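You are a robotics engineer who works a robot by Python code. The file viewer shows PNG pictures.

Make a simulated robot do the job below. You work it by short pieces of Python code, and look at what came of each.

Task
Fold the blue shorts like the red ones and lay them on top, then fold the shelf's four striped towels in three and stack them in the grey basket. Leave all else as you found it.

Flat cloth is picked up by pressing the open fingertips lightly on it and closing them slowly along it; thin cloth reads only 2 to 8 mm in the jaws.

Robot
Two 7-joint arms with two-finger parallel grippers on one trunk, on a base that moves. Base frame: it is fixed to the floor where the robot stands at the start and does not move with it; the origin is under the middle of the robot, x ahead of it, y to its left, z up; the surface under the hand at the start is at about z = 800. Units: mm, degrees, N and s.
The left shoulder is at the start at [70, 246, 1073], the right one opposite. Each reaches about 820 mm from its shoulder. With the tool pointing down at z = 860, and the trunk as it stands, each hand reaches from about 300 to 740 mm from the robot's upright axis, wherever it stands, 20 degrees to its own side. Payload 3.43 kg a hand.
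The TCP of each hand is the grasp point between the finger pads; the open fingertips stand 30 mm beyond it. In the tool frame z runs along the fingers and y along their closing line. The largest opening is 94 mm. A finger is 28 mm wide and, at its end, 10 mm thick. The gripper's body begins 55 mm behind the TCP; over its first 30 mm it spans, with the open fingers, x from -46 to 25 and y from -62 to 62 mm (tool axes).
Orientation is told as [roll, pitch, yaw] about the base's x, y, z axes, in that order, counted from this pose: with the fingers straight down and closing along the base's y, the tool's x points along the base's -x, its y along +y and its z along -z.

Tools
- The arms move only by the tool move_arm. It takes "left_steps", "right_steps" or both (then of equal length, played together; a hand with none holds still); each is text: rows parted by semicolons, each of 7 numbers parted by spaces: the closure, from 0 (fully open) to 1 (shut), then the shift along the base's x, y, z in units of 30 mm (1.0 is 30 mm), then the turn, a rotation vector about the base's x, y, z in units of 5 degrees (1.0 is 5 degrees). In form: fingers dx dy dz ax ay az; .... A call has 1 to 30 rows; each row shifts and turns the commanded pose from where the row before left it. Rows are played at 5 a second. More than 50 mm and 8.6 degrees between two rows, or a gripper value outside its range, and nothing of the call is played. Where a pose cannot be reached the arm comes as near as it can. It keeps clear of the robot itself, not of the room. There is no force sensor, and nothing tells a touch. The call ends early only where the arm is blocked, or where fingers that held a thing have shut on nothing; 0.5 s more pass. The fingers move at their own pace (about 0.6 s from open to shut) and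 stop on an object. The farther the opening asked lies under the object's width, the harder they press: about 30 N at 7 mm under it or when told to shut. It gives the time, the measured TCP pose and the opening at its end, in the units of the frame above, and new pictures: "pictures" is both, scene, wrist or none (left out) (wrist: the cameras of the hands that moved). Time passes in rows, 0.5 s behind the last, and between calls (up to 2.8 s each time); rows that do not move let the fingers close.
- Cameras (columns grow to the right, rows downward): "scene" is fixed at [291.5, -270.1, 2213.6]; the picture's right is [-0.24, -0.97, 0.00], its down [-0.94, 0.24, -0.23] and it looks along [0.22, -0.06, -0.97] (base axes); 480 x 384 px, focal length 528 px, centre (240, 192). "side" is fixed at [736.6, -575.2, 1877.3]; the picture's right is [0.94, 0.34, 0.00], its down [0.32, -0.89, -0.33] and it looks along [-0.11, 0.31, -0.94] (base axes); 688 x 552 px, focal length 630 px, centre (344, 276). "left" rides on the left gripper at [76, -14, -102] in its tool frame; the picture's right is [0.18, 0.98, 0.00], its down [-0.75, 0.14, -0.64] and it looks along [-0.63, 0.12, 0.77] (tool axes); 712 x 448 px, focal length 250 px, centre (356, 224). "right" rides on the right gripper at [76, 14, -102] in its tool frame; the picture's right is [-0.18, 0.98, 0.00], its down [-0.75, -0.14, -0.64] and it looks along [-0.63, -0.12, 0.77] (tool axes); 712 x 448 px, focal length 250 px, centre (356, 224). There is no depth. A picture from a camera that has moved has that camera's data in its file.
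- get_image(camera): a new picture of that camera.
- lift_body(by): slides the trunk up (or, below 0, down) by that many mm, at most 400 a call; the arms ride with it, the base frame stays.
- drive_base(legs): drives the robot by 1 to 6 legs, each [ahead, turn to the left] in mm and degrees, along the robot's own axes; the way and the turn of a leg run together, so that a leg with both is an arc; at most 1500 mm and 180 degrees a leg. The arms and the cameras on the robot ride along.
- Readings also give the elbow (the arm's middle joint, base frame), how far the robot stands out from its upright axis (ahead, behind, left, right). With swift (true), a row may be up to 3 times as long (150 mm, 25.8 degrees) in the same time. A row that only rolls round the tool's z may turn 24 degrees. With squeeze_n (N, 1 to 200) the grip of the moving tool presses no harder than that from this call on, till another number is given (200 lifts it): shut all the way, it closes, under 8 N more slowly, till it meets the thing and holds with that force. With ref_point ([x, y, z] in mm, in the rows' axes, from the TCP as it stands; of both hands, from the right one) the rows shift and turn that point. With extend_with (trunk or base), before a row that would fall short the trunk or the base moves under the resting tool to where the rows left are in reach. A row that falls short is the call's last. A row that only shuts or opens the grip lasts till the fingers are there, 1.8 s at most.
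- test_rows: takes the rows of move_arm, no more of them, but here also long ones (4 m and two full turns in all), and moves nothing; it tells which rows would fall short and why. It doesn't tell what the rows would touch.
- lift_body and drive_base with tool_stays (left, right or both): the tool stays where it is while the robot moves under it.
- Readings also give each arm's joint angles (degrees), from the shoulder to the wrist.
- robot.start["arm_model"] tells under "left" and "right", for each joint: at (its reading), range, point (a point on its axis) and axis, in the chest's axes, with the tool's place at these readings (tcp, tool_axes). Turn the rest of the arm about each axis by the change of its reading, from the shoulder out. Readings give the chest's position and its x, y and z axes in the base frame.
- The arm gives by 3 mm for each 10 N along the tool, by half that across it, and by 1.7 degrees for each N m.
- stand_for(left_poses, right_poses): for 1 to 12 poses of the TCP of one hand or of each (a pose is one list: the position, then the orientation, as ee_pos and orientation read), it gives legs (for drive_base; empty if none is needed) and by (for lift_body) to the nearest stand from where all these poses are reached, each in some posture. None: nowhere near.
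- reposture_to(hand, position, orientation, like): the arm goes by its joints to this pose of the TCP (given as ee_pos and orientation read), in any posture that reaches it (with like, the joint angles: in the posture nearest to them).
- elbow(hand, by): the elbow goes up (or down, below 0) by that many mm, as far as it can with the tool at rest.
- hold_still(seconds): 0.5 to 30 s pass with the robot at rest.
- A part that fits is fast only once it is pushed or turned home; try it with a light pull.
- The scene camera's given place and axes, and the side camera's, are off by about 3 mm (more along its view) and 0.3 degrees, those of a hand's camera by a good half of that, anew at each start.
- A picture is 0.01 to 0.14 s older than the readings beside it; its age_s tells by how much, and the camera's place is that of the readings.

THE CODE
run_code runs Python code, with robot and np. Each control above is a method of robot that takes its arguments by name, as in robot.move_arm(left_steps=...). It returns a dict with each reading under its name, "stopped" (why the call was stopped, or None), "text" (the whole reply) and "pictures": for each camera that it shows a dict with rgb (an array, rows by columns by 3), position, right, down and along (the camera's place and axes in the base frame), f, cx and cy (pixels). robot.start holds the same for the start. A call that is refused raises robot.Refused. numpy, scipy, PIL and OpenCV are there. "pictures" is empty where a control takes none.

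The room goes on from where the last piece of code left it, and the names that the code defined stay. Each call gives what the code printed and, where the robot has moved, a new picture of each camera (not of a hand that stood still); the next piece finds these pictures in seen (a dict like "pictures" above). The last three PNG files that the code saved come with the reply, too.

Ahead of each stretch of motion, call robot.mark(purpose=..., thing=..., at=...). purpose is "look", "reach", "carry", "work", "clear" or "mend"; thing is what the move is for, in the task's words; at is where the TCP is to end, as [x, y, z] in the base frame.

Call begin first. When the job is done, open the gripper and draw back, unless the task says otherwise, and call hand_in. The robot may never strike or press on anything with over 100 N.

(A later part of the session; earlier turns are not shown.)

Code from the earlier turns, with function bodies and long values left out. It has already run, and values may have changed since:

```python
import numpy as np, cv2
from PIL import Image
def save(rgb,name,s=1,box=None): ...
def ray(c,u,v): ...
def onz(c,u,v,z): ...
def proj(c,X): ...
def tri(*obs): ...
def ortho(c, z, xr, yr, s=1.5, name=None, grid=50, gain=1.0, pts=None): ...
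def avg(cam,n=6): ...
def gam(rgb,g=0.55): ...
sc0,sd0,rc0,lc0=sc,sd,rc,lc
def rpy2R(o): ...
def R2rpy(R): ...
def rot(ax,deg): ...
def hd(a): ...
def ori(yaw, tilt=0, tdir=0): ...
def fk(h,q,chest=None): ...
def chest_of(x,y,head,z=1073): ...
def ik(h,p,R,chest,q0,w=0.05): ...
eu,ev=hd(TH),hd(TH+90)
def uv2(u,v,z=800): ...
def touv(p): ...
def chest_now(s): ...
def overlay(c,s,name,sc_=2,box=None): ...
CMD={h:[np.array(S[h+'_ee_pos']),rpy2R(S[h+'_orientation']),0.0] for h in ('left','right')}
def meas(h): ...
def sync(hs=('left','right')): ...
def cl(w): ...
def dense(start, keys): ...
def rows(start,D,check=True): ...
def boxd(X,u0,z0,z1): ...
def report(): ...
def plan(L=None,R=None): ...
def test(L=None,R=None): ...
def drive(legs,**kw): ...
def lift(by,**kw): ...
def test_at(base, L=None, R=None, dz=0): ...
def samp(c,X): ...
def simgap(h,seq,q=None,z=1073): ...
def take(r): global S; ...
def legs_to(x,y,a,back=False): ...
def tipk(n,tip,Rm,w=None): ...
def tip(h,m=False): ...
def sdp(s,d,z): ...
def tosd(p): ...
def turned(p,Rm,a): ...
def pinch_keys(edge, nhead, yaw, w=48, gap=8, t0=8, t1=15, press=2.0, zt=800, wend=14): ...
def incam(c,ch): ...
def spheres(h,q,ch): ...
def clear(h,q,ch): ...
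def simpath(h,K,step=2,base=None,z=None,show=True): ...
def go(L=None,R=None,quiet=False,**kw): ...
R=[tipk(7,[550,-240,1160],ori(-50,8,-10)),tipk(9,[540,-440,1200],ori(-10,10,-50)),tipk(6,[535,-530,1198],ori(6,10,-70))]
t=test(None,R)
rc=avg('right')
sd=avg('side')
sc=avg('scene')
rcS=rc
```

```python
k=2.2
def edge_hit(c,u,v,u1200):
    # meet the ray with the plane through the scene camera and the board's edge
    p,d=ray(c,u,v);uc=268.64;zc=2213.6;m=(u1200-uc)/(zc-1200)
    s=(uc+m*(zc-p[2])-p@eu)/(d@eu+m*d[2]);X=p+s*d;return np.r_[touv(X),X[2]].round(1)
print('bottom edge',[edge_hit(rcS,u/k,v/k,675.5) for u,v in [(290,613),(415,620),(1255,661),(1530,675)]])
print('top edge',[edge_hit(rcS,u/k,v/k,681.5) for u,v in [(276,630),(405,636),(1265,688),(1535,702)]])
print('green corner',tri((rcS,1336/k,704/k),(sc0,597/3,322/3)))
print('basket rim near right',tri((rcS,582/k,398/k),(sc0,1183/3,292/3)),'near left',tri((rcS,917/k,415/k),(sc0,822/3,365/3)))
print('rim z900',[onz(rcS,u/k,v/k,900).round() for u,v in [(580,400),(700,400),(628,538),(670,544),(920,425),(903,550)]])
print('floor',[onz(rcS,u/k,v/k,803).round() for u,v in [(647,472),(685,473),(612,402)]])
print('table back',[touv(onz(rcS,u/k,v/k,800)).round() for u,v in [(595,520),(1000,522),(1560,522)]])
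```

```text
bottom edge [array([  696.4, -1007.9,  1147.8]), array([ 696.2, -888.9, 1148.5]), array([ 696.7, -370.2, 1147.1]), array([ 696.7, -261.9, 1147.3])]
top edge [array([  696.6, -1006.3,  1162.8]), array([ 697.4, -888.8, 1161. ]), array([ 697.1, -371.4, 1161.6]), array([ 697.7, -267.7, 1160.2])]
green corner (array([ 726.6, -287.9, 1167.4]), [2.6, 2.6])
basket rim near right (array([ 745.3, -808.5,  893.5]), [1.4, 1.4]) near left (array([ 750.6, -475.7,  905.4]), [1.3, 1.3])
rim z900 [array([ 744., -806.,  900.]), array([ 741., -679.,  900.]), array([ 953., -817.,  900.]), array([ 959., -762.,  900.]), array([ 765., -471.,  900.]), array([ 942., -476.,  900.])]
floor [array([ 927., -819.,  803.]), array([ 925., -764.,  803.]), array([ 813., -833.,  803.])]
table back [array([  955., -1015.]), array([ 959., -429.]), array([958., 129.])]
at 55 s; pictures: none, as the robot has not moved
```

```python
def clear(h,q,ch):
    L=spheres(h,q,ch)
    return [round(float(min(boxd(X,u,a,b)-r for X,r in L))) for u,a,b in ((696,1146,1163),(675,1485,1502))]
ims=[ortho(dict(c_,rgb=gam(c_['rgb'],.6)),875,(390,720),(-800,-440),2.1,grid=20) for c_ in (sc,sd)]
Image.fromarray(np.hstack([np.array(a) for a in ims])).save('c.png')
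ims=[ortho(dict(c_,rgb=gam(c_['rgb'],.6)),835,(390,720),(-800,-440),2.1,grid=20) for c_ in (sc0,sd0)]
Image.fromarray(np.hstack([np.array(a) for a in ims])).save('b.png')
print(tri((sd,285.6,414.6),(sc,298,170)),tri((sd,285.6,414.6),(sc,300,159)))
```

```text
(array([ 611.1, -499.1,  907. ]), [4.3, 4.3]) (array([ 620.4, -502.2,  969.3]), [1.9, 1.9])
at 55 s; pictures: c.png, b.png
```

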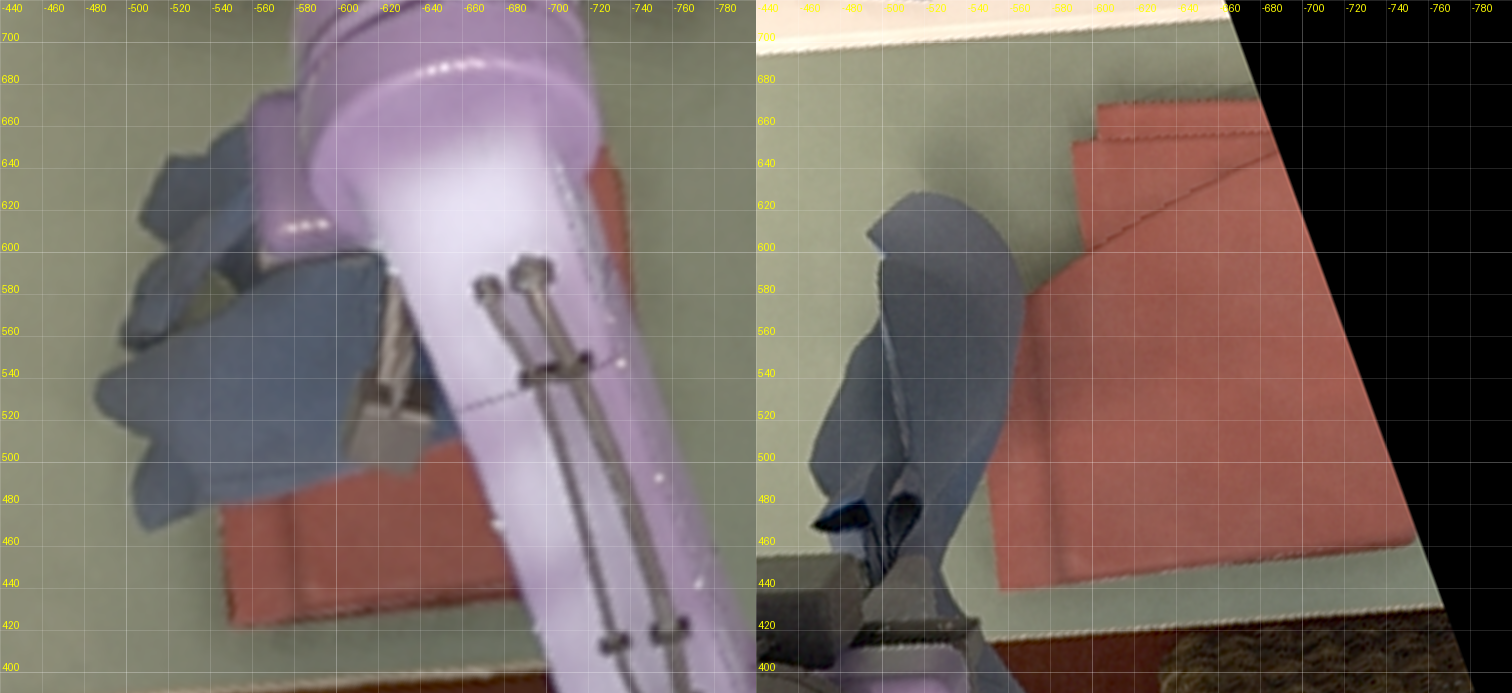

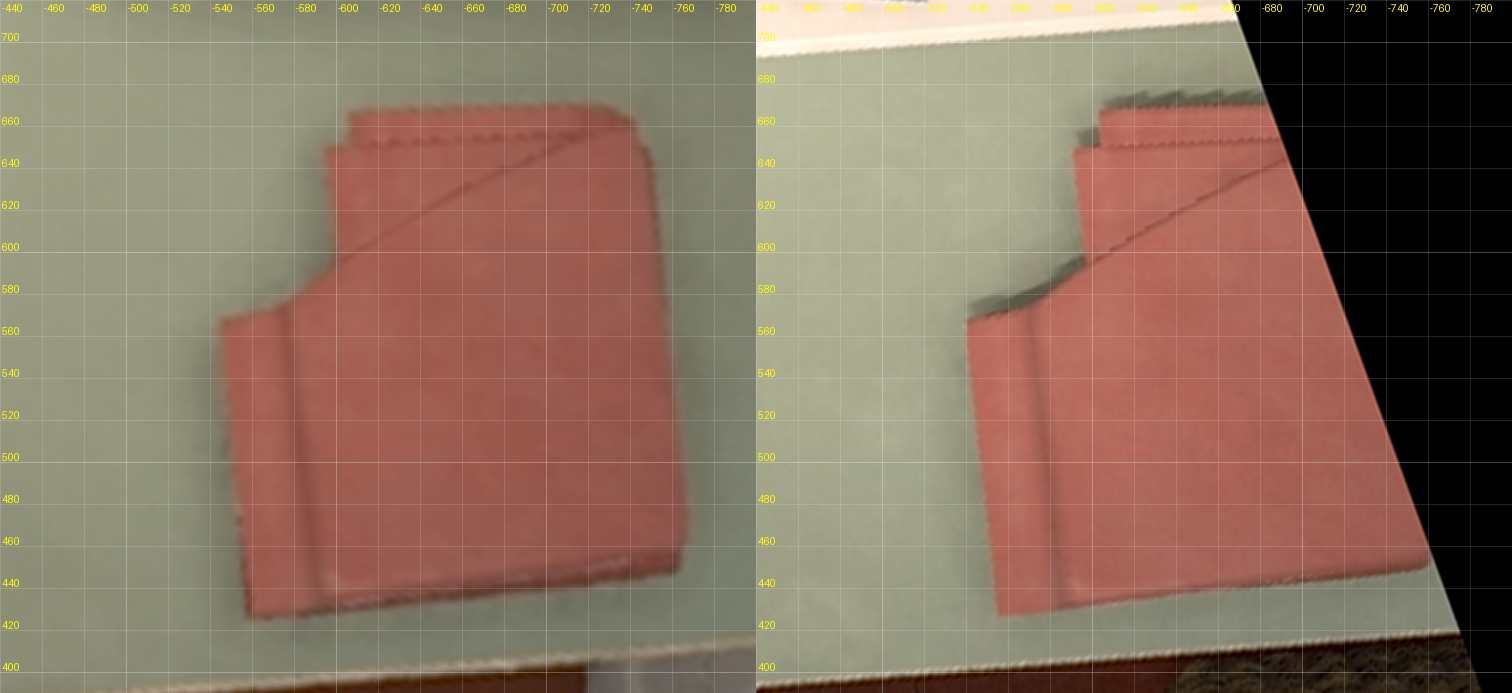

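```python
R=[tipk(5,[536,-505,1140],ori(6,8,-70)),tipk(5,[541,-560,1085],ori(6,8,-70)),tipk(6,[550,-660,1020],ori(6,10,-65)),tipk(6,[560,-760,980],ori(6,16,-60))]
t=test(None,R+[tipk(6,[570,-870,955],ori(6,24,-57))]);assert 'every row' in t['text']
simpath('right',R+[tipk(6,[570,-870,955],ori(6,24,-57))],4)
robot.mark(purpose='carry',thing='blue shorts',at=list(R[-1][1]))
r=go(None,R)
```

```text
test 28 rows: every row is in reach
4 [ 534. -504. 1182.] err 0 0 reach 400 elbow [ 256. -627. 1235.] gap [186, 170] [155, 74, 56, 112, -11, -149, 86]
8 [ 537. -529. 1137.] err 0 0 reach 389 elbow [ 246. -636. 1200.] gap [168, 196] [150, 81, 57, 115, -22, -145, 79]
12 [ 542. -587. 1092.] err 0 0 reach 401 elbow [ 228. -642. 1164.] gap [160, 228] [146, 89, 56, 112, -35, -140, 65]
16 [ 548. -655. 1050.] err 0 0 reach 428 elbow [ 213. -642. 1140.] gap [160, 263] [144, 94, 52, 105, -51, -130, 47]
20 [ 553. -720. 1021.] err 0 0 reach 458 elbow [ 207. -642. 1129.] gap [166, 292] [144, 96, 49, 97, -65, -119, 31]
24 [ 559. -794.  998.] err 0 0 reach 498 elbow [ 209. -642. 1130.] gap [174, 320] [144, 95, 45, 86, -77, -103, 14]
28 [ 563. -860.  982.] err 0 0 reach 538 elbow [ 222. -643. 1145.] gap [184, 344] [141, 91, 41, 73, -81, -86, -1]
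right least gap [159 157]
t 59.5 base [165.4, -97.1, -4.1] chest z 1149.1 stopped None
  left [636.5, 67.7, 892.5] [7.7, -18.4, -4.0] open 36.4 err [-0.6 -0.1  0.6] 0.1 elbow [426.0, 66.0, 1371.0] q [147, -11, 8, 125, -51, -10, 70] shelf gap [89, 200]
  right [555.5, -753.5, 1009.6] [-14.7, -6.5, 6.6] open 4.9 err [-0.4 -0.7  0.8] 0.2 elbow [206.0, -642.0, 1131.0] q [141, 96, 50, 92, -71, -111, 23] shelf gap [169, 305]
  wall 10
at 60 s; pictures: scene, right, side
```

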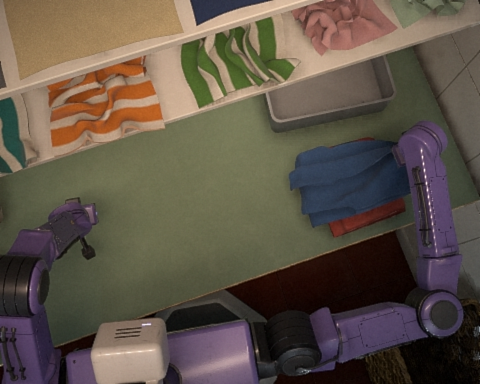

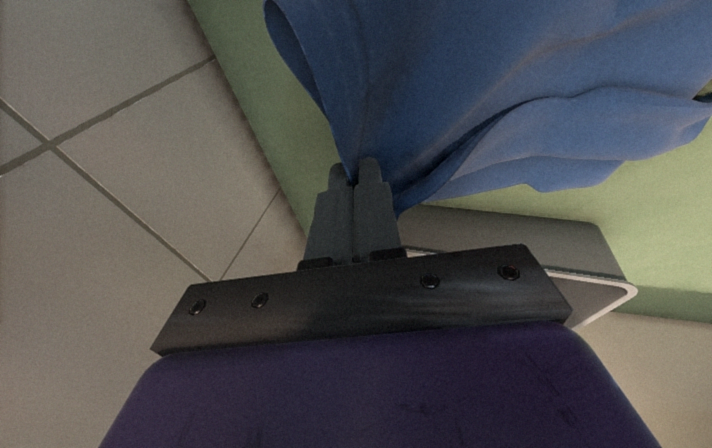

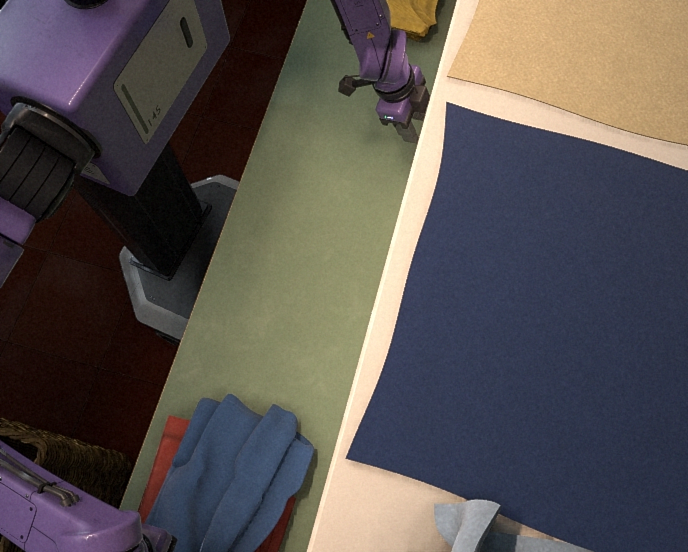

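```python
rc=avg('right');sd=avg('side');sc=avg('scene')
def two(z,xr,yr,s,name,cs=None,g=.6,grid=20):
    ims=[ortho(dict(c_,rgb=gam(c_['rgb'],g)),z,xr,yr,s,grid=grid) for c_ in (cs or (sc,sd))]
    Image.fromarray(np.hstack([np.array(a) for a in ims])).save(name)
two(845,(390,720),(-820,-450),2.1,'c.png')
save(gam(rc['rgb'],.6),'a.png',3,(240,0,712,260))
save(gam(sd['rgb'],.6),'b.png',6,(120,370,340,552))
```

```text
at 60 s; pictures: c.png, a.png, b.png
```

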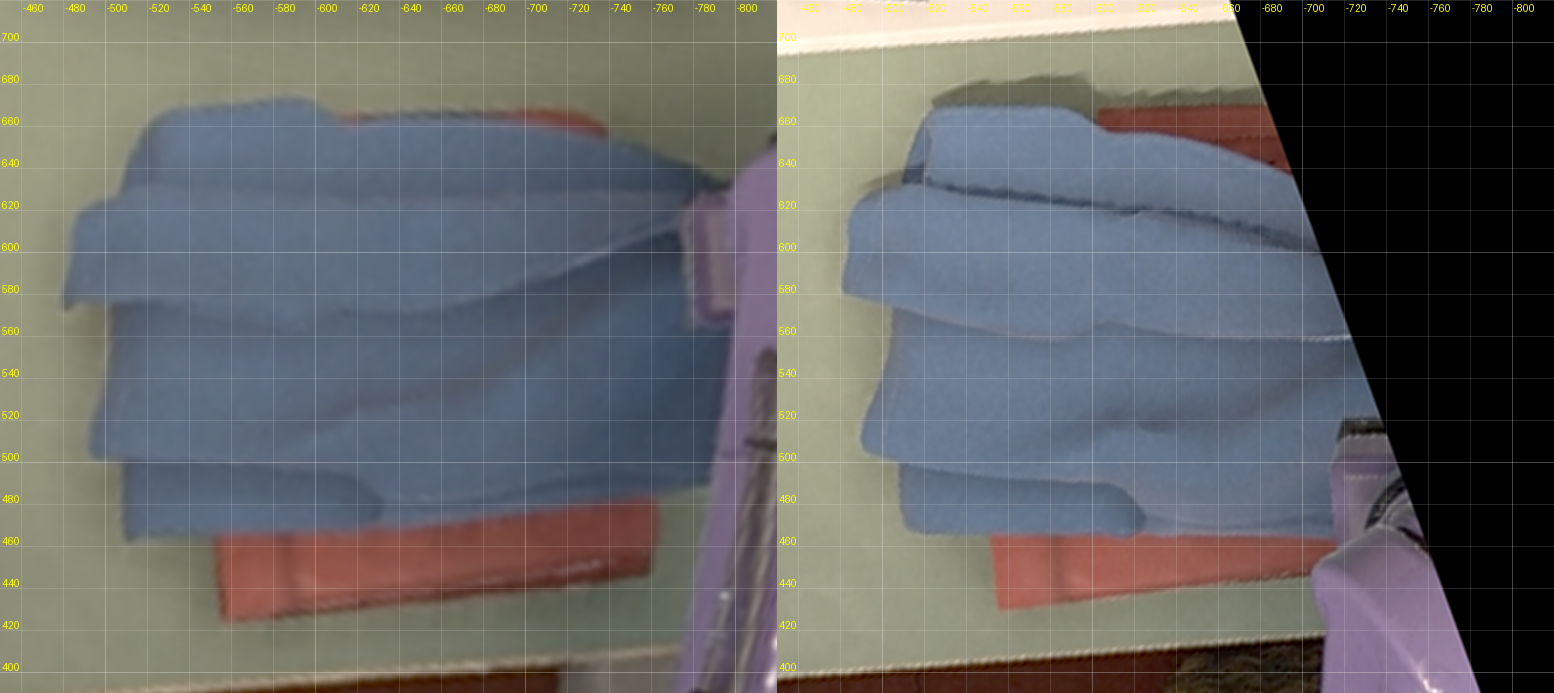

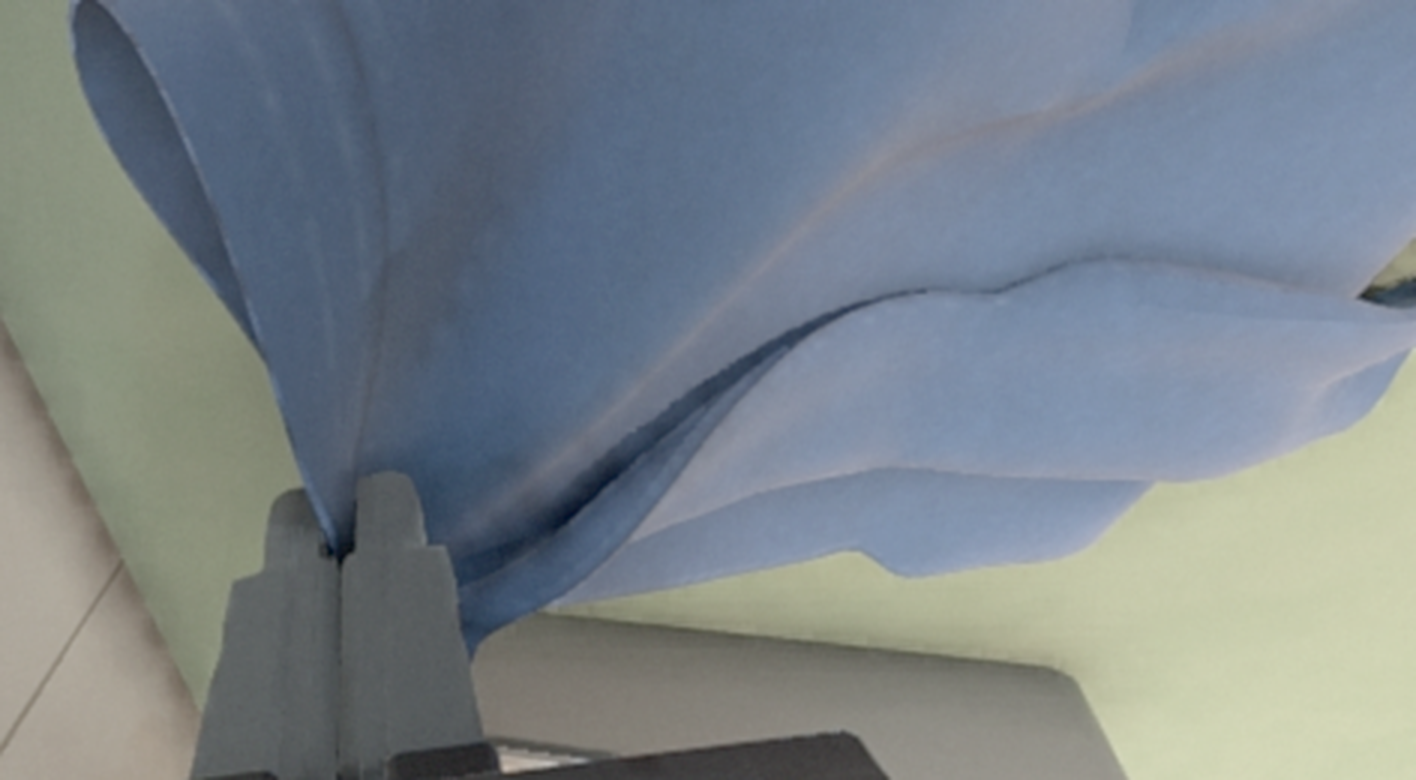

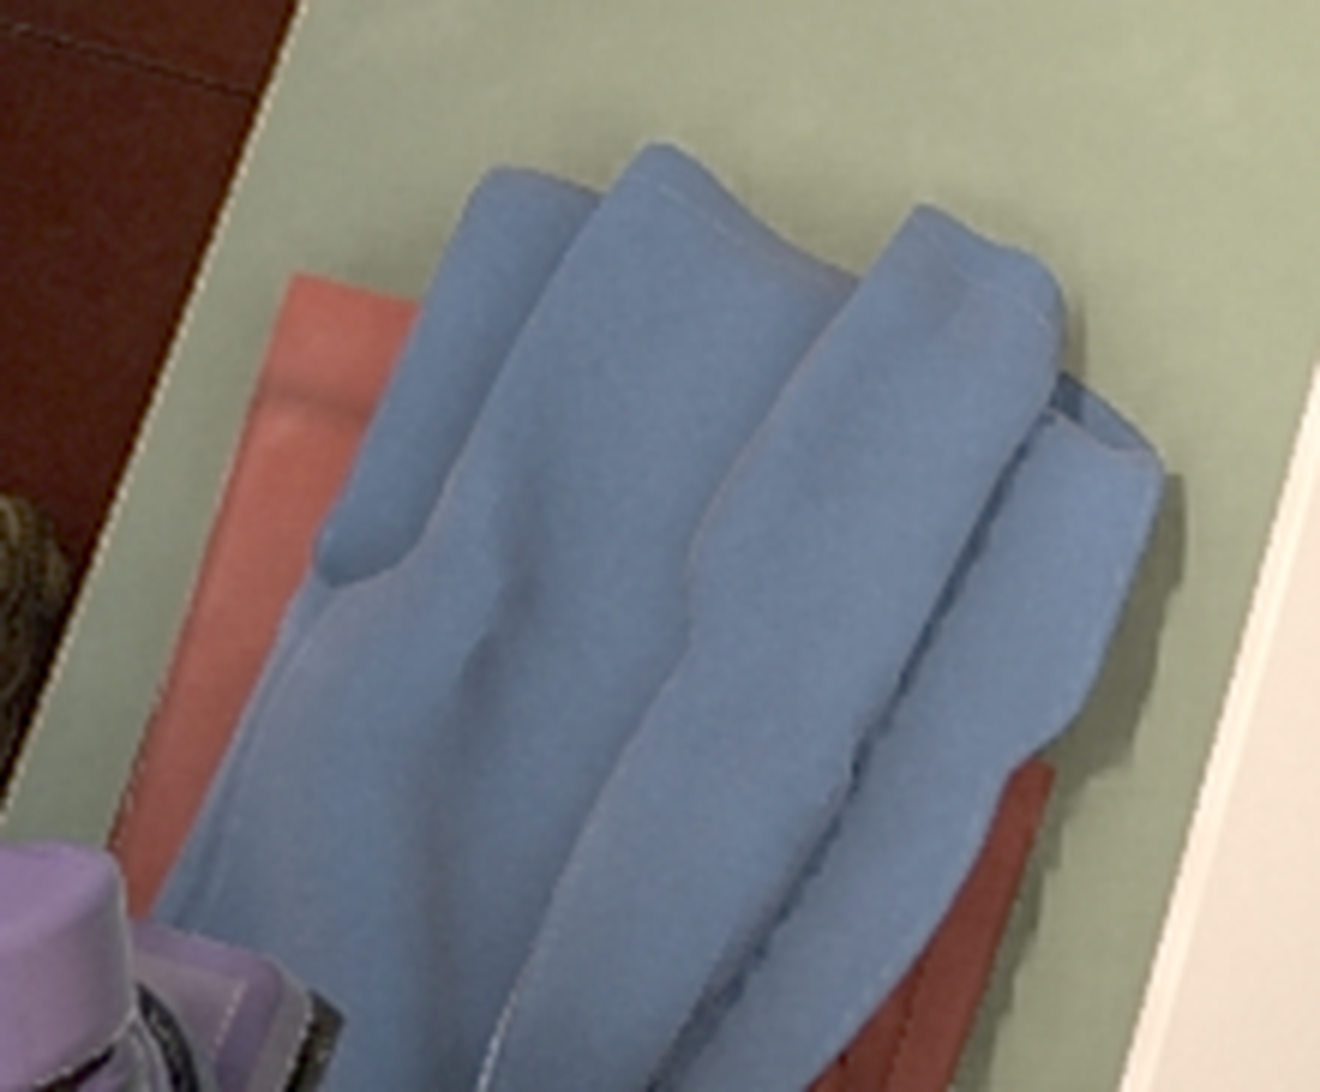

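```python
RLs=ori(-70,38,-66)
test_at((165.4,-97.1,-33),R=[(CMD['right'][0],CMD['right'][1])])
test_at((165.4,-97.1,-33),L=[tipk(0,p_,R_)[1:3] for p_,R_ in [([620,-300,900],ori(-45,25,-50)),([540,-590,885],RLs),([540,-590,860],RLs),([680,-585,868],RLs)]])
b=(165.4,-97.1,-33)
simgap('left',[(b,*tipk(0,p_,R_)[1:3]) for p_,R_ in [([665,-185,865],ori(-33,20,-10)),([620,-300,900],ori(-45,25,-50)),([570,-450,900],ori(-60,33,-62)),([540,-590,885],RLs),([540,-590,860],RLs),([680,-585,868],RLs)]],z=1148)
simgap('right',[(b,*CMD['right'][:2]),(b,*tipk(0,[545,-860,950],ori(6,30,-52))[1:3])],z=1148)
```

```text
(165.4, -97.1, -33) every row is in reach
(165.4, -97.1, -33) every row is in reach
(165.4, -97.1, -33) [ 655. -183.  893.] err 0 0 reach 345 elbow [ 472.  -77. 1371.] gap [90, 170] [148. -12.  10. 125. -51. -11.  70.]
(165.4, -97.1, -33) [ 612. -290.  927.] err 0 0 reach 365 elbow [ 468.  -68. 1379.] gap [111, 169] [150.  -9.  21. 120. -54.  -7.  66.]
(165.4, -97.1, -33) [ 562. -436.  925.] err 0 0 reach 448 elbow [ 443. -134. 1336.] gap [167, 216] [142. -23.  29. 100. -56.  -7.  67.]
(165.4, -97.1, -33) [ 532. -573.  909.] err 0 0 reach 560 elbow [ 494. -174. 1224.] gap [156, 257] [112. -23.  43.  65. -72. -33.  65.]
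(165.4, -97.1, -33) [ 532. -573.  884.] err 0 0 reach 564 elbow [ 499. -177. 1203.] gap [147, 271] [107. -23.  44.  63. -77. -33.  68.]
(165.4, -97.1, -33) [ 672. -568.  892.] err 0 0 reach 605 elbow [ 545. -151. 1143.] gap [87, 301] [ 93. -12.  55.  41. -66. -39.  31.]
(165.4, -97.1, -33) [ 556. -753. 1009.] err 0 0 reach 574 elbow [ 212. -599. 1208.] gap [169, 306] [107.  36.  66.  59. -57. -89.   8.]
(165.4, -97.1, -33) [ 536. -848.  976.] err 0 0 reach 580 elbow [ 184. -615. 1183.] gap [221, 381] [102.  43.  65.  56. -72. -65.  -5.]
at 60 s; pictures: scene, side
```

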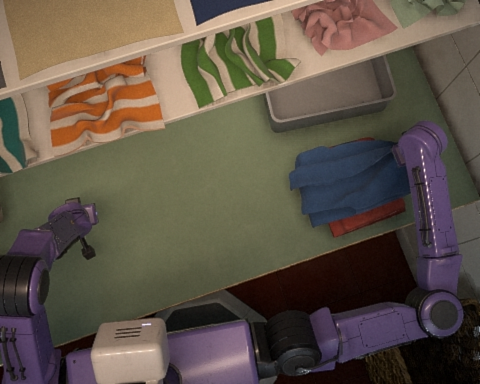

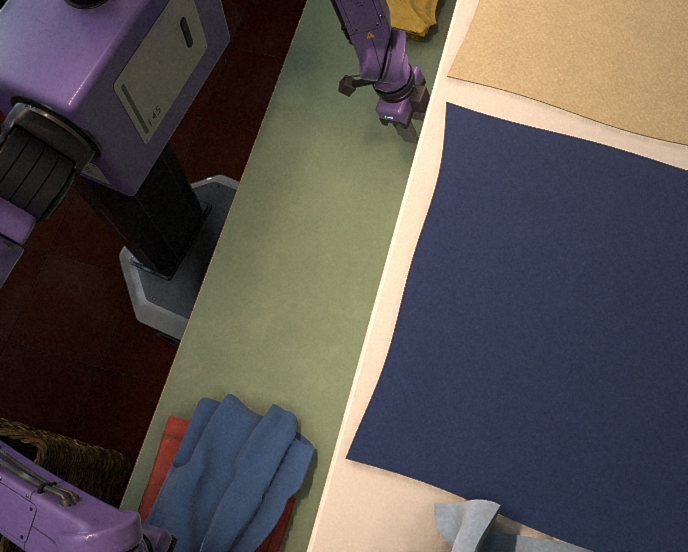

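```python
robot.mark(purpose='mend',thing='blue shorts',at=[532,-573,920])
r=drive([[0,-29]],tool_stays='right')
L=[tipk(4,[625,-300,900],ori(-45,13,-45),0),tipk(5,[570,-450,905],ori(-60,24,-62)),tipk(5,[538,-585,895],RLs)]
t=test(L);assert 'every row' in t['text']
r=go(L)
```

```text
t 64.6 base [169.0, -97.3, -32.9] chest z 1148.3 stopped None
  left [660.1, -179.3, 892.1] [7.7, -18.3, -32.6] open 36.4 err [0. 0. 0.] 0.0 elbow [474.0, -79.0, 1371.0] q [147, -11, 8, 124, -50, -10, 69] shelf gap [86, 168]
  right [558.3, -750.5, 1009.5] [-14.8, -6.7, 6.9] open 4.9 err [0. 0. 0.] 0.0 elbow [215.0, -595.0, 1229.0] q [112, 34, 55, 60, -51, -83, 6] shelf gap [167, 304]
  wall 27
test 14 rows: every row is in reach
t 68.8 base [169.0, -97.3, -32.8] chest z 1147.9 stopped None
  left [530.5, -568.8, 918.8] [3.2, -37.8, -71.1] open 0.0 err [ 0.  -0.7  0.2] 0.1 elbow [536.0, -156.0, 1197.0] q [103, -13, 60, 68, -88, -47, 70] shelf gap [108, 256]
  right [558.2, -750.8, 1009.4] [-14.8, -6.8, 6.9] open 4.9 err [-0.1 -0.3 -0.1] 0.1 elbow [215.0, -595.0, 1229.0] q [112, 34, 55, 60, -51, -83, 6] shelf gap [167, 304]
  wall 22
at 69 s; pictures: scene, left, side
```

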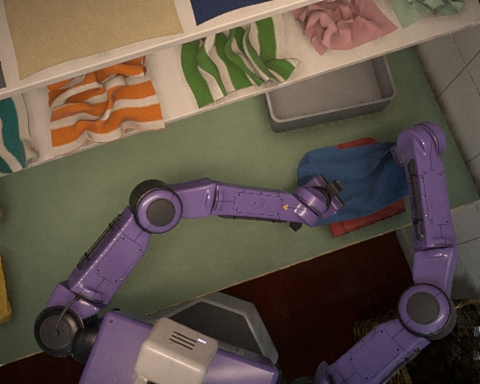

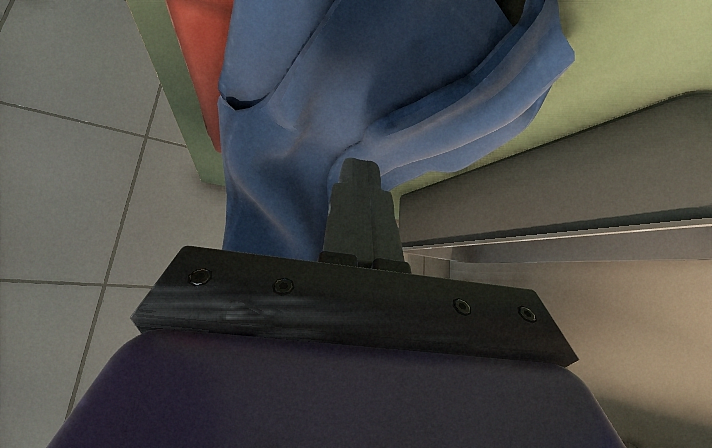

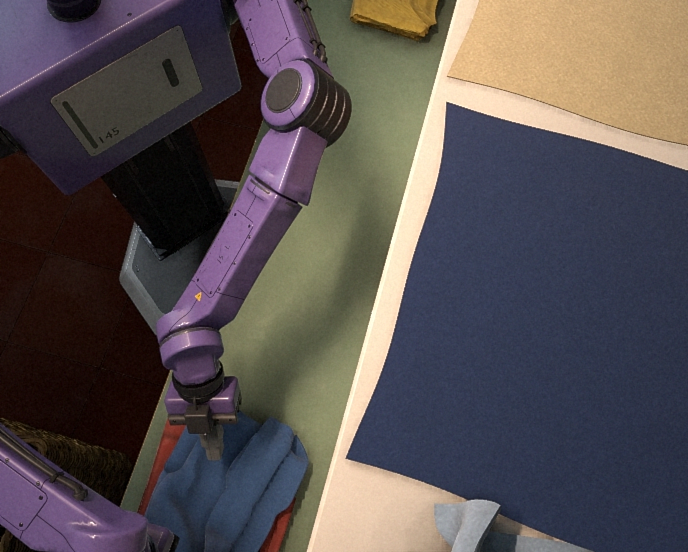

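```python
rc=avg('right');sd=avg('side');sc=avg('scene');lc=avg('left')
two(845,(390,720),(-820,-450),2.1,'c.png')
save(gam(lc['rgb'],.6),'a.png',3.4,(160,0,600,270))
save(gam(rc['rgb'],.6),'b.png',3,(240,0,712,260))
```

```text
at 69 s; pictures: c.png, a.png, b.png
```

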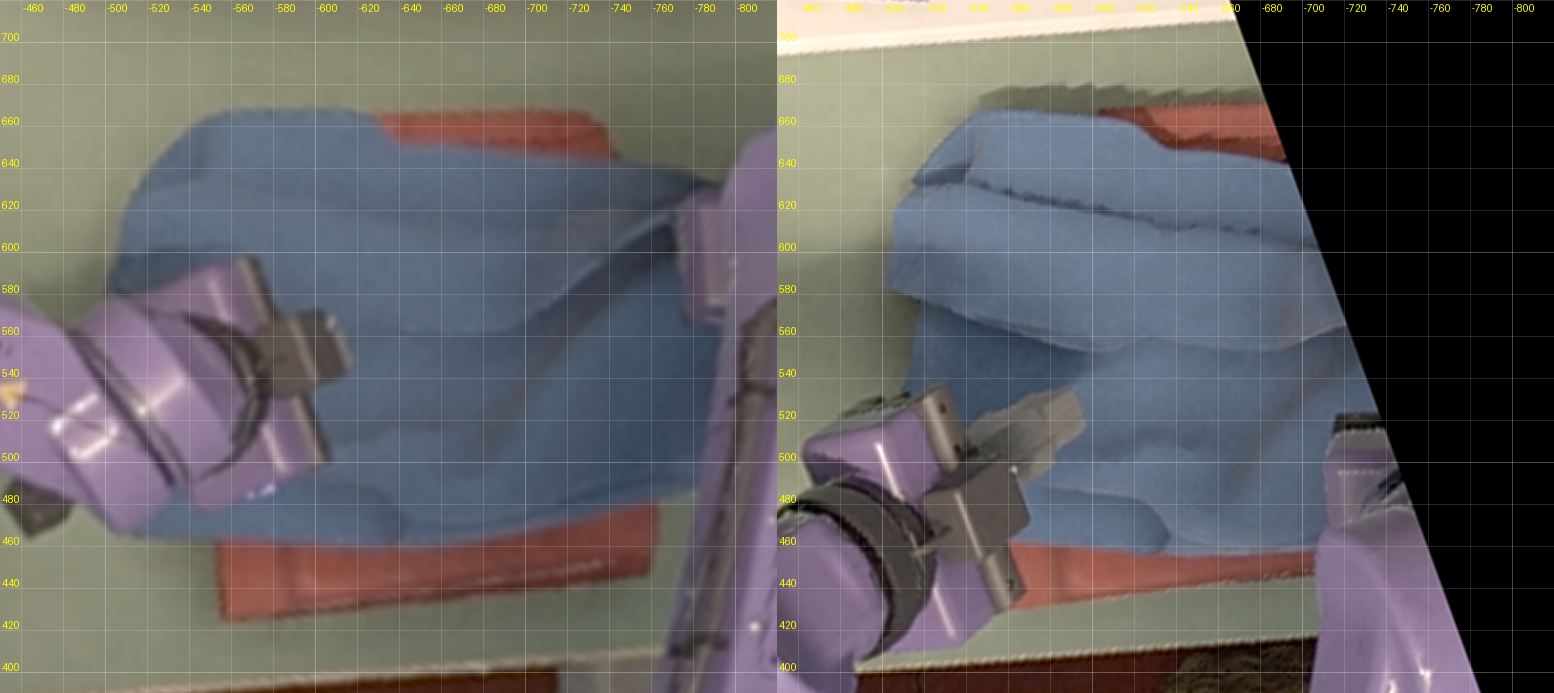

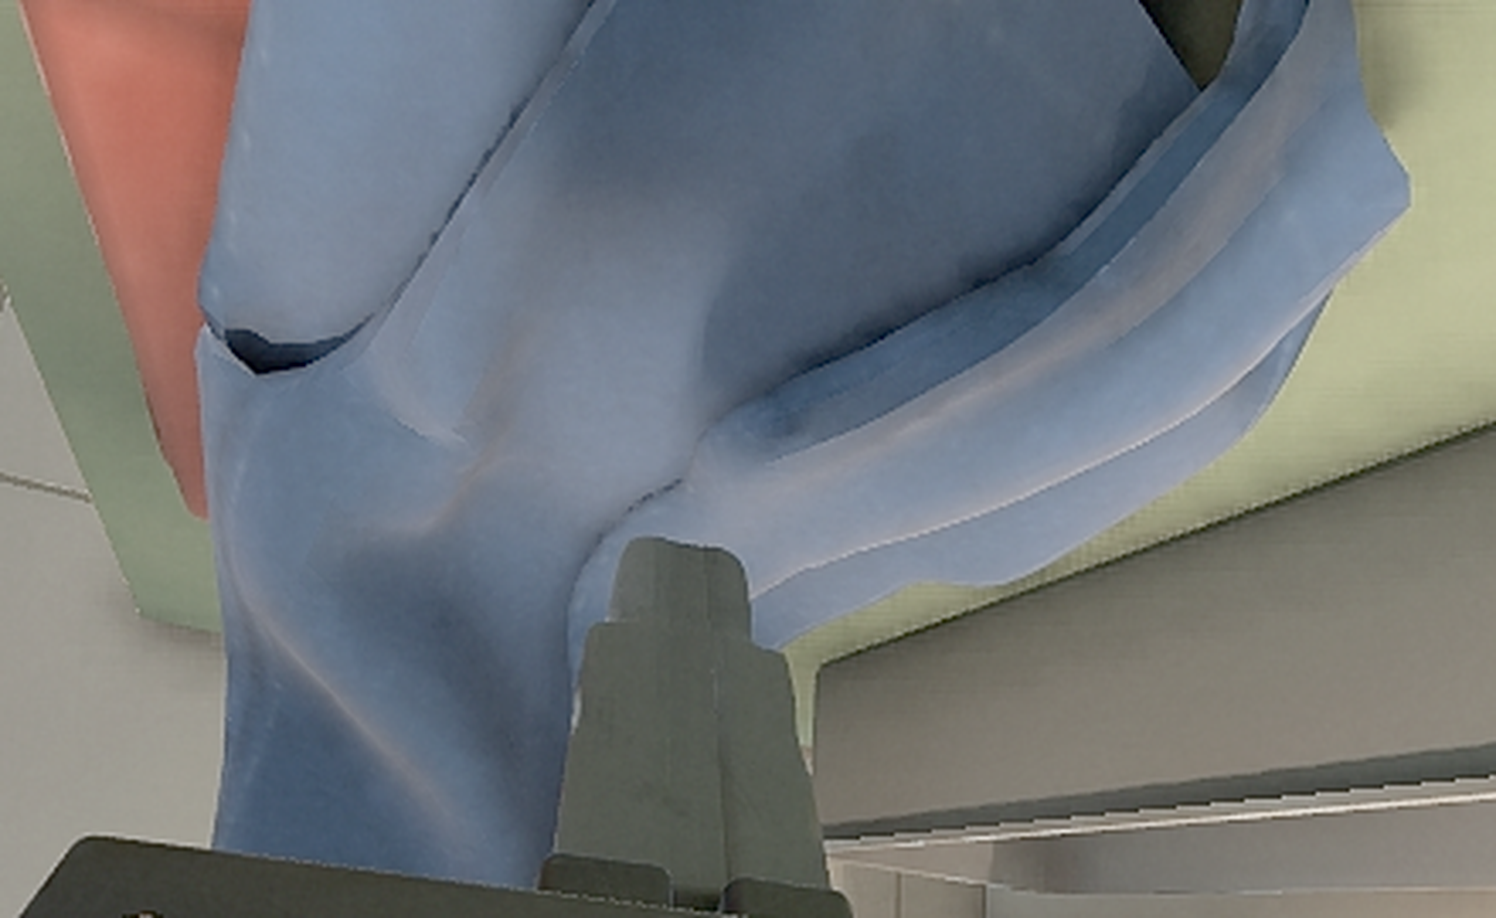

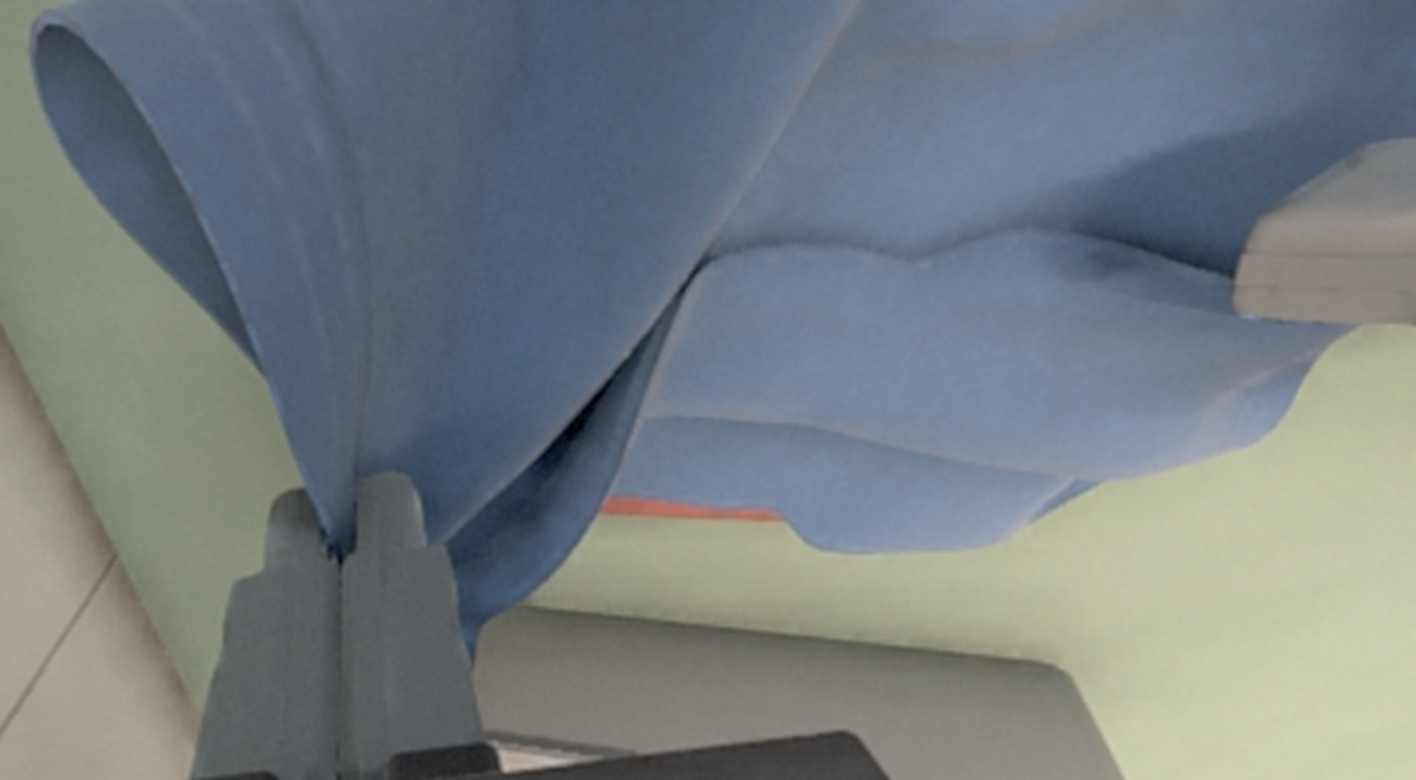

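```python
def op(c,x,y,z): return (c,*proj(c,[x,y,z]))
print('notch',tri((lc,362.9,140.6),(rc,546.7,88.3),op(sd,560,-620,845)),tri((lc,362.9,140.6),(rc,546.7,88.3)))
print('crotch',tri((lc,258/3.4+160,372/3.4),op(sd,465,-636,845),op(sc,470,-643,845)))
print('wrinkle',tri((lc,462/3.4+160,440/3.4),op(sd,505,-628,845)))
for u,v in [(900,330),(1060,245),(1200,90)]:
    print([onz(lc,u/3.4+160,v/3.4,z).round() for z in (825,835,845,855)])
```

```text
notch (array([ 561.8, -622.7,  841.2]), [0.7, 3.8, 3.4]) (array([ 563.9, -625. ,  839.5]), [1.3, 1.3])
crotch (array([ 467.4, -638.8,  844.4]), [2.2, 3.7, 4.9])
wrinkle (array([ 506.7, -627.6,  848.6]), [0.9, 0.9])
[array([ 580., -572.,  825.]), array([ 572., -563.,  835.]), array([ 563., -554.,  845.]), array([ 555., -545.,  855.])]
[array([ 588., -541.,  825.]), array([ 579., -535.,  835.]), array([ 570., -528.,  845.]), array([ 561., -522.,  855.])]
[array([ 581., -513.,  825.]), array([ 572., -508.,  835.]), array([ 564., -504.,  845.]), array([ 555., -500.,  855.])]
at 69 s; pictures: none, as the robot has not moved
```

```python
RLs=ori(-75,36,-68)
lo=lambda x,y,z:[x+4,y-11,z+8]   # tip centre from its lowest corner
R=[tipk(6,[556,-818,935],ori(6,26,-52))]
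L=[tipk(5,lo(540,-598,866),RLs),tipk(3,lo(540,-598,839),RLs),tipk(3,lo(572,-597,836),RLs),tipk(3,lo(608,-595,837),RLs),tipk(3,lo(646,-592,845),ori(-75,38,-64)),tipk(3,lo(678,-585,864),ori(-75,40,-60)),tipk(4,[655,-545,915],ori(-75,38,-62))]
t=test(L,R);assert 'every row' in t['text']
simpath('left',L,4)
robot.mark(purpose='mend',thing='blue shorts',at=list(L[-1][1]))
r=go(L,R)
```

```text
test 24 rows: every row is in reach
4 [ 536. -589.  904.] err 0 0 reach 577 elbow [ 525. -170. 1166.] gap [117, 289] [97, -17, 61, 57, -83, -48, 56]
8 [ 537. -593.  871.] err 0 0 reach 587 elbow [ 516. -176. 1143.] gap [125, 314] [92, -19, 60, 52, -85, -45, 54]
12 [ 581. -591.  868.] err 0 0 reach 598 elbow [ 524. -170. 1129.] gap [118, 323] [89, -17, 62, 46, -82, -45, 43]
16 [ 630. -588.  874.] err 0 0 reach 608 elbow [ 529. -166. 1120.] gap [114, 329] [87, -16, 64, 39, -80, -44, 34]
20 [ 672. -579.  895.] err 0 0 reach 608 elbow [ 540. -158. 1130.] gap [97, 315] [89, -13, 63, 39, -82, -43, 33]
24 [ 646. -529.  939.] err 0 0 reach 549 elbow [ 583. -108. 1198.] gap [58, 235] [103, 0, 61, 69, -85, -46, 49]
left least gap [ 58 235]
t 74.0 base [169.0, -97.3, -32.8] chest z 1148.0 stopped None
  left [646.2, -528.1, 938.8] [9.9, -37.0, -78.4] open 0.0 err [-0.1  0.6  0.2] 0.2 elbow [582.0, -109.0, 1203.0] q [104, 0, 59, 69, -84, -44, 49] shelf gap [61, 231]
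  right [547.8, -807.2, 961.9] [-22.6, -13.4, 8.8] open 4.9 err [-0.1  0.4 -0.1] 0.2 elbow [196.0, -610.0, 1206.0] q [108, 39, 52, 62, -64, -63, 0] shelf gap [206, 375]
  wall 26
at 74 s; pictures: scene, right, left, side
```

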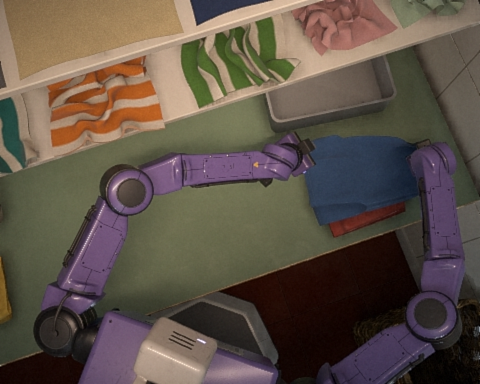

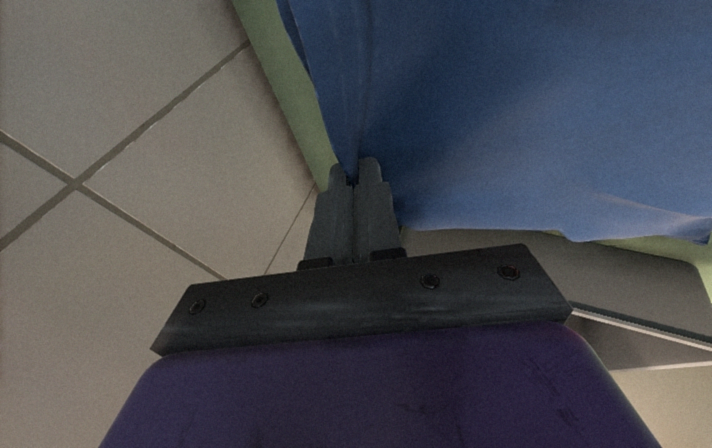

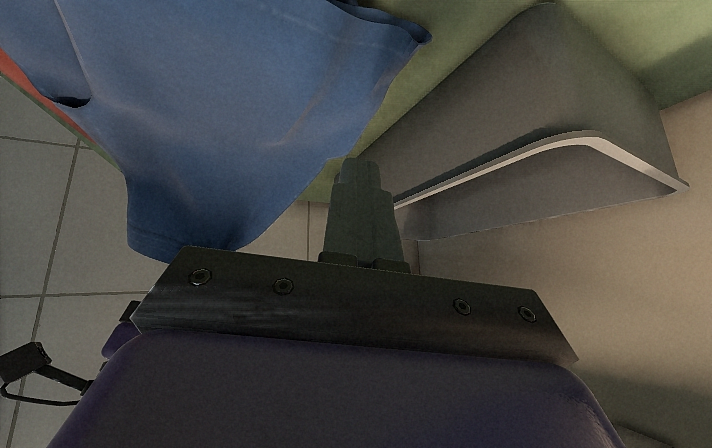

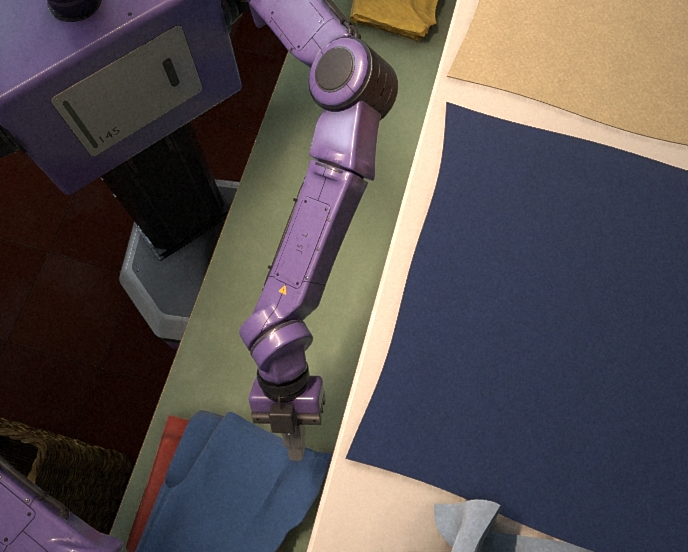

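```python
rc=avg('right');sd=avg('side');sc=avg('scene');lc=avg('left')
two(838,(390,740),(-860,-490),2.1,'c.png')
save(gam(lc['rgb'],.6),'a.png',3,(0,0,480,280))
```

```text
at 74 s; pictures: c.png, a.png
```

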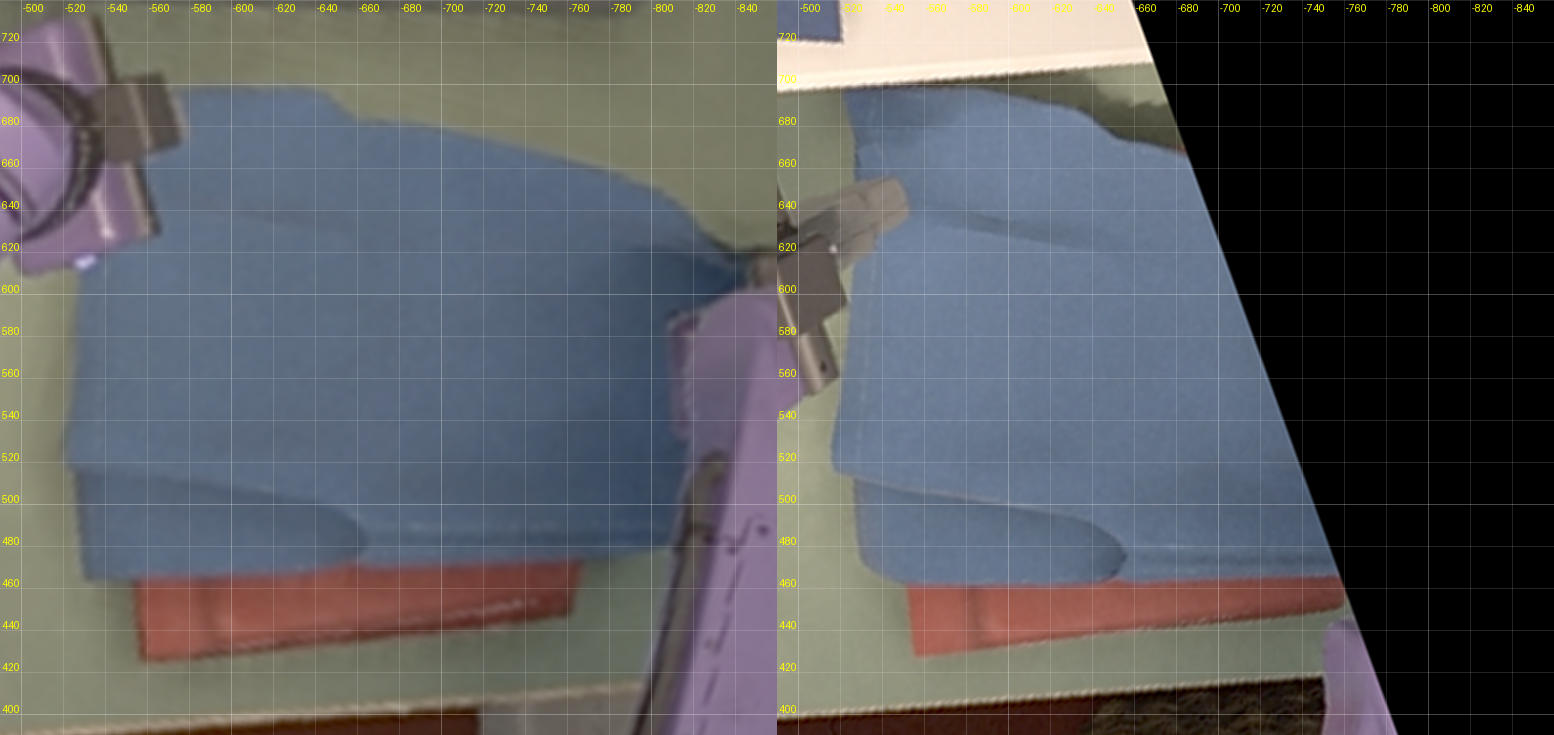

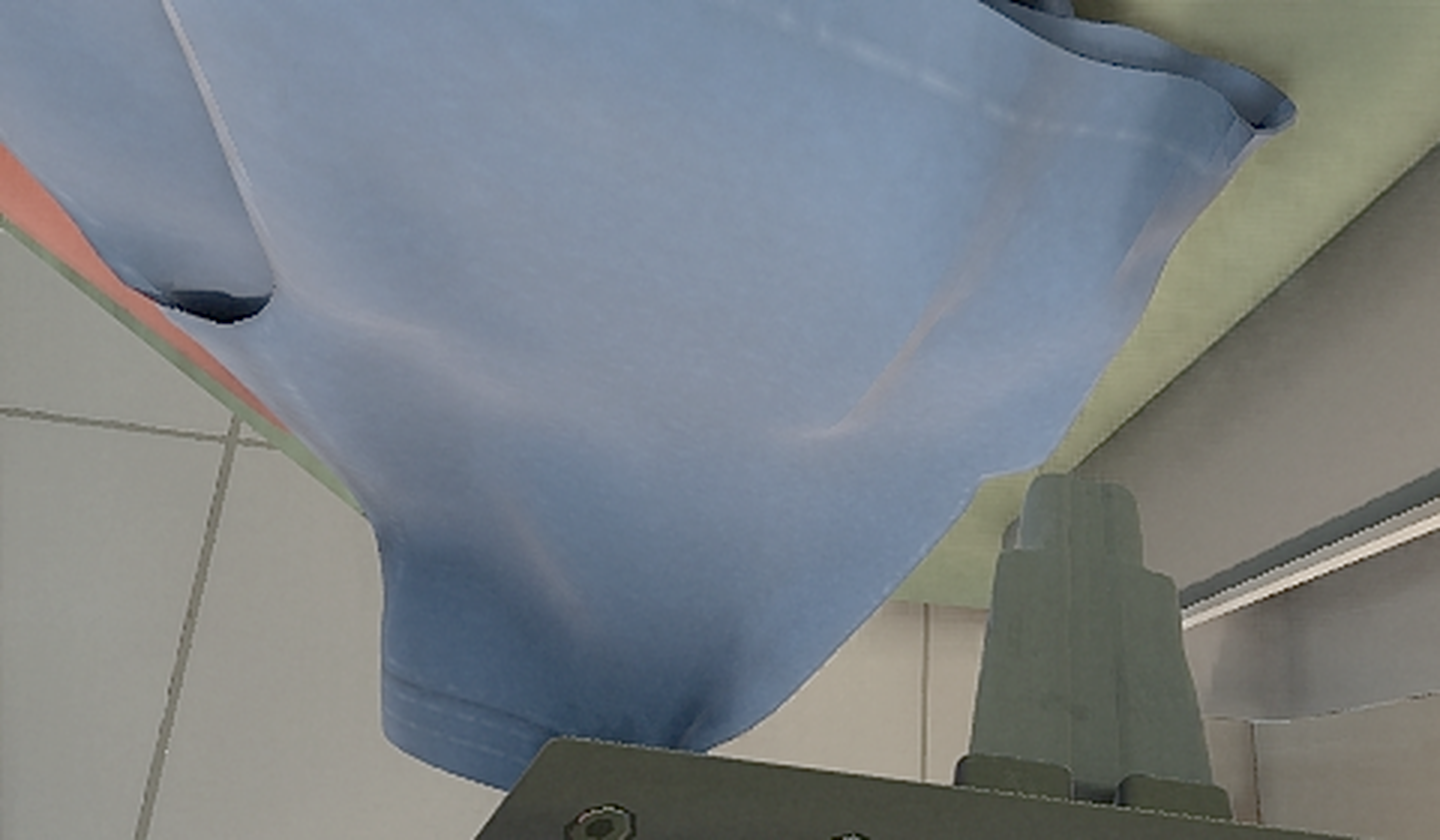

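```python
R=[tipk(8,[535,-884,926],ori(6,30,-52))]
L=[tipk(8,[548,-600,885],RLs)]
t=test(L,R);assert 'every row' in t['text']
robot.mark(purpose='carry',thing='blue shorts',at=list(R[-1][1]))
r=go(L,R)
```

```text
test 8 rows: every row is in reach
t 76.1 base [169.0, -97.3, -32.8] chest z 1147.5 stopped None
  left [540.8, -583.7, 909.1] [5.0, -35.7, -76.6] open 0.0 err [-0.6 -0.  -0.2] 0.0 elbow [530.0, -165.0, 1174.0] q [99, -15, 61, 59, -82, -47, 55] shelf gap [111, 280]
  right [525.9, -872.0, 951.9] [-26.3, -15.3, 9.9] open 4.9 err [ 0.1  0.2 -0.1] 0.3 elbow [193.0, -615.0, 1186.0] q [104, 41, 53, 51, -64, -57, -13] shelf gap [239, 407]
  wall 13
at 76 s; pictures: scene, right, left, side
```

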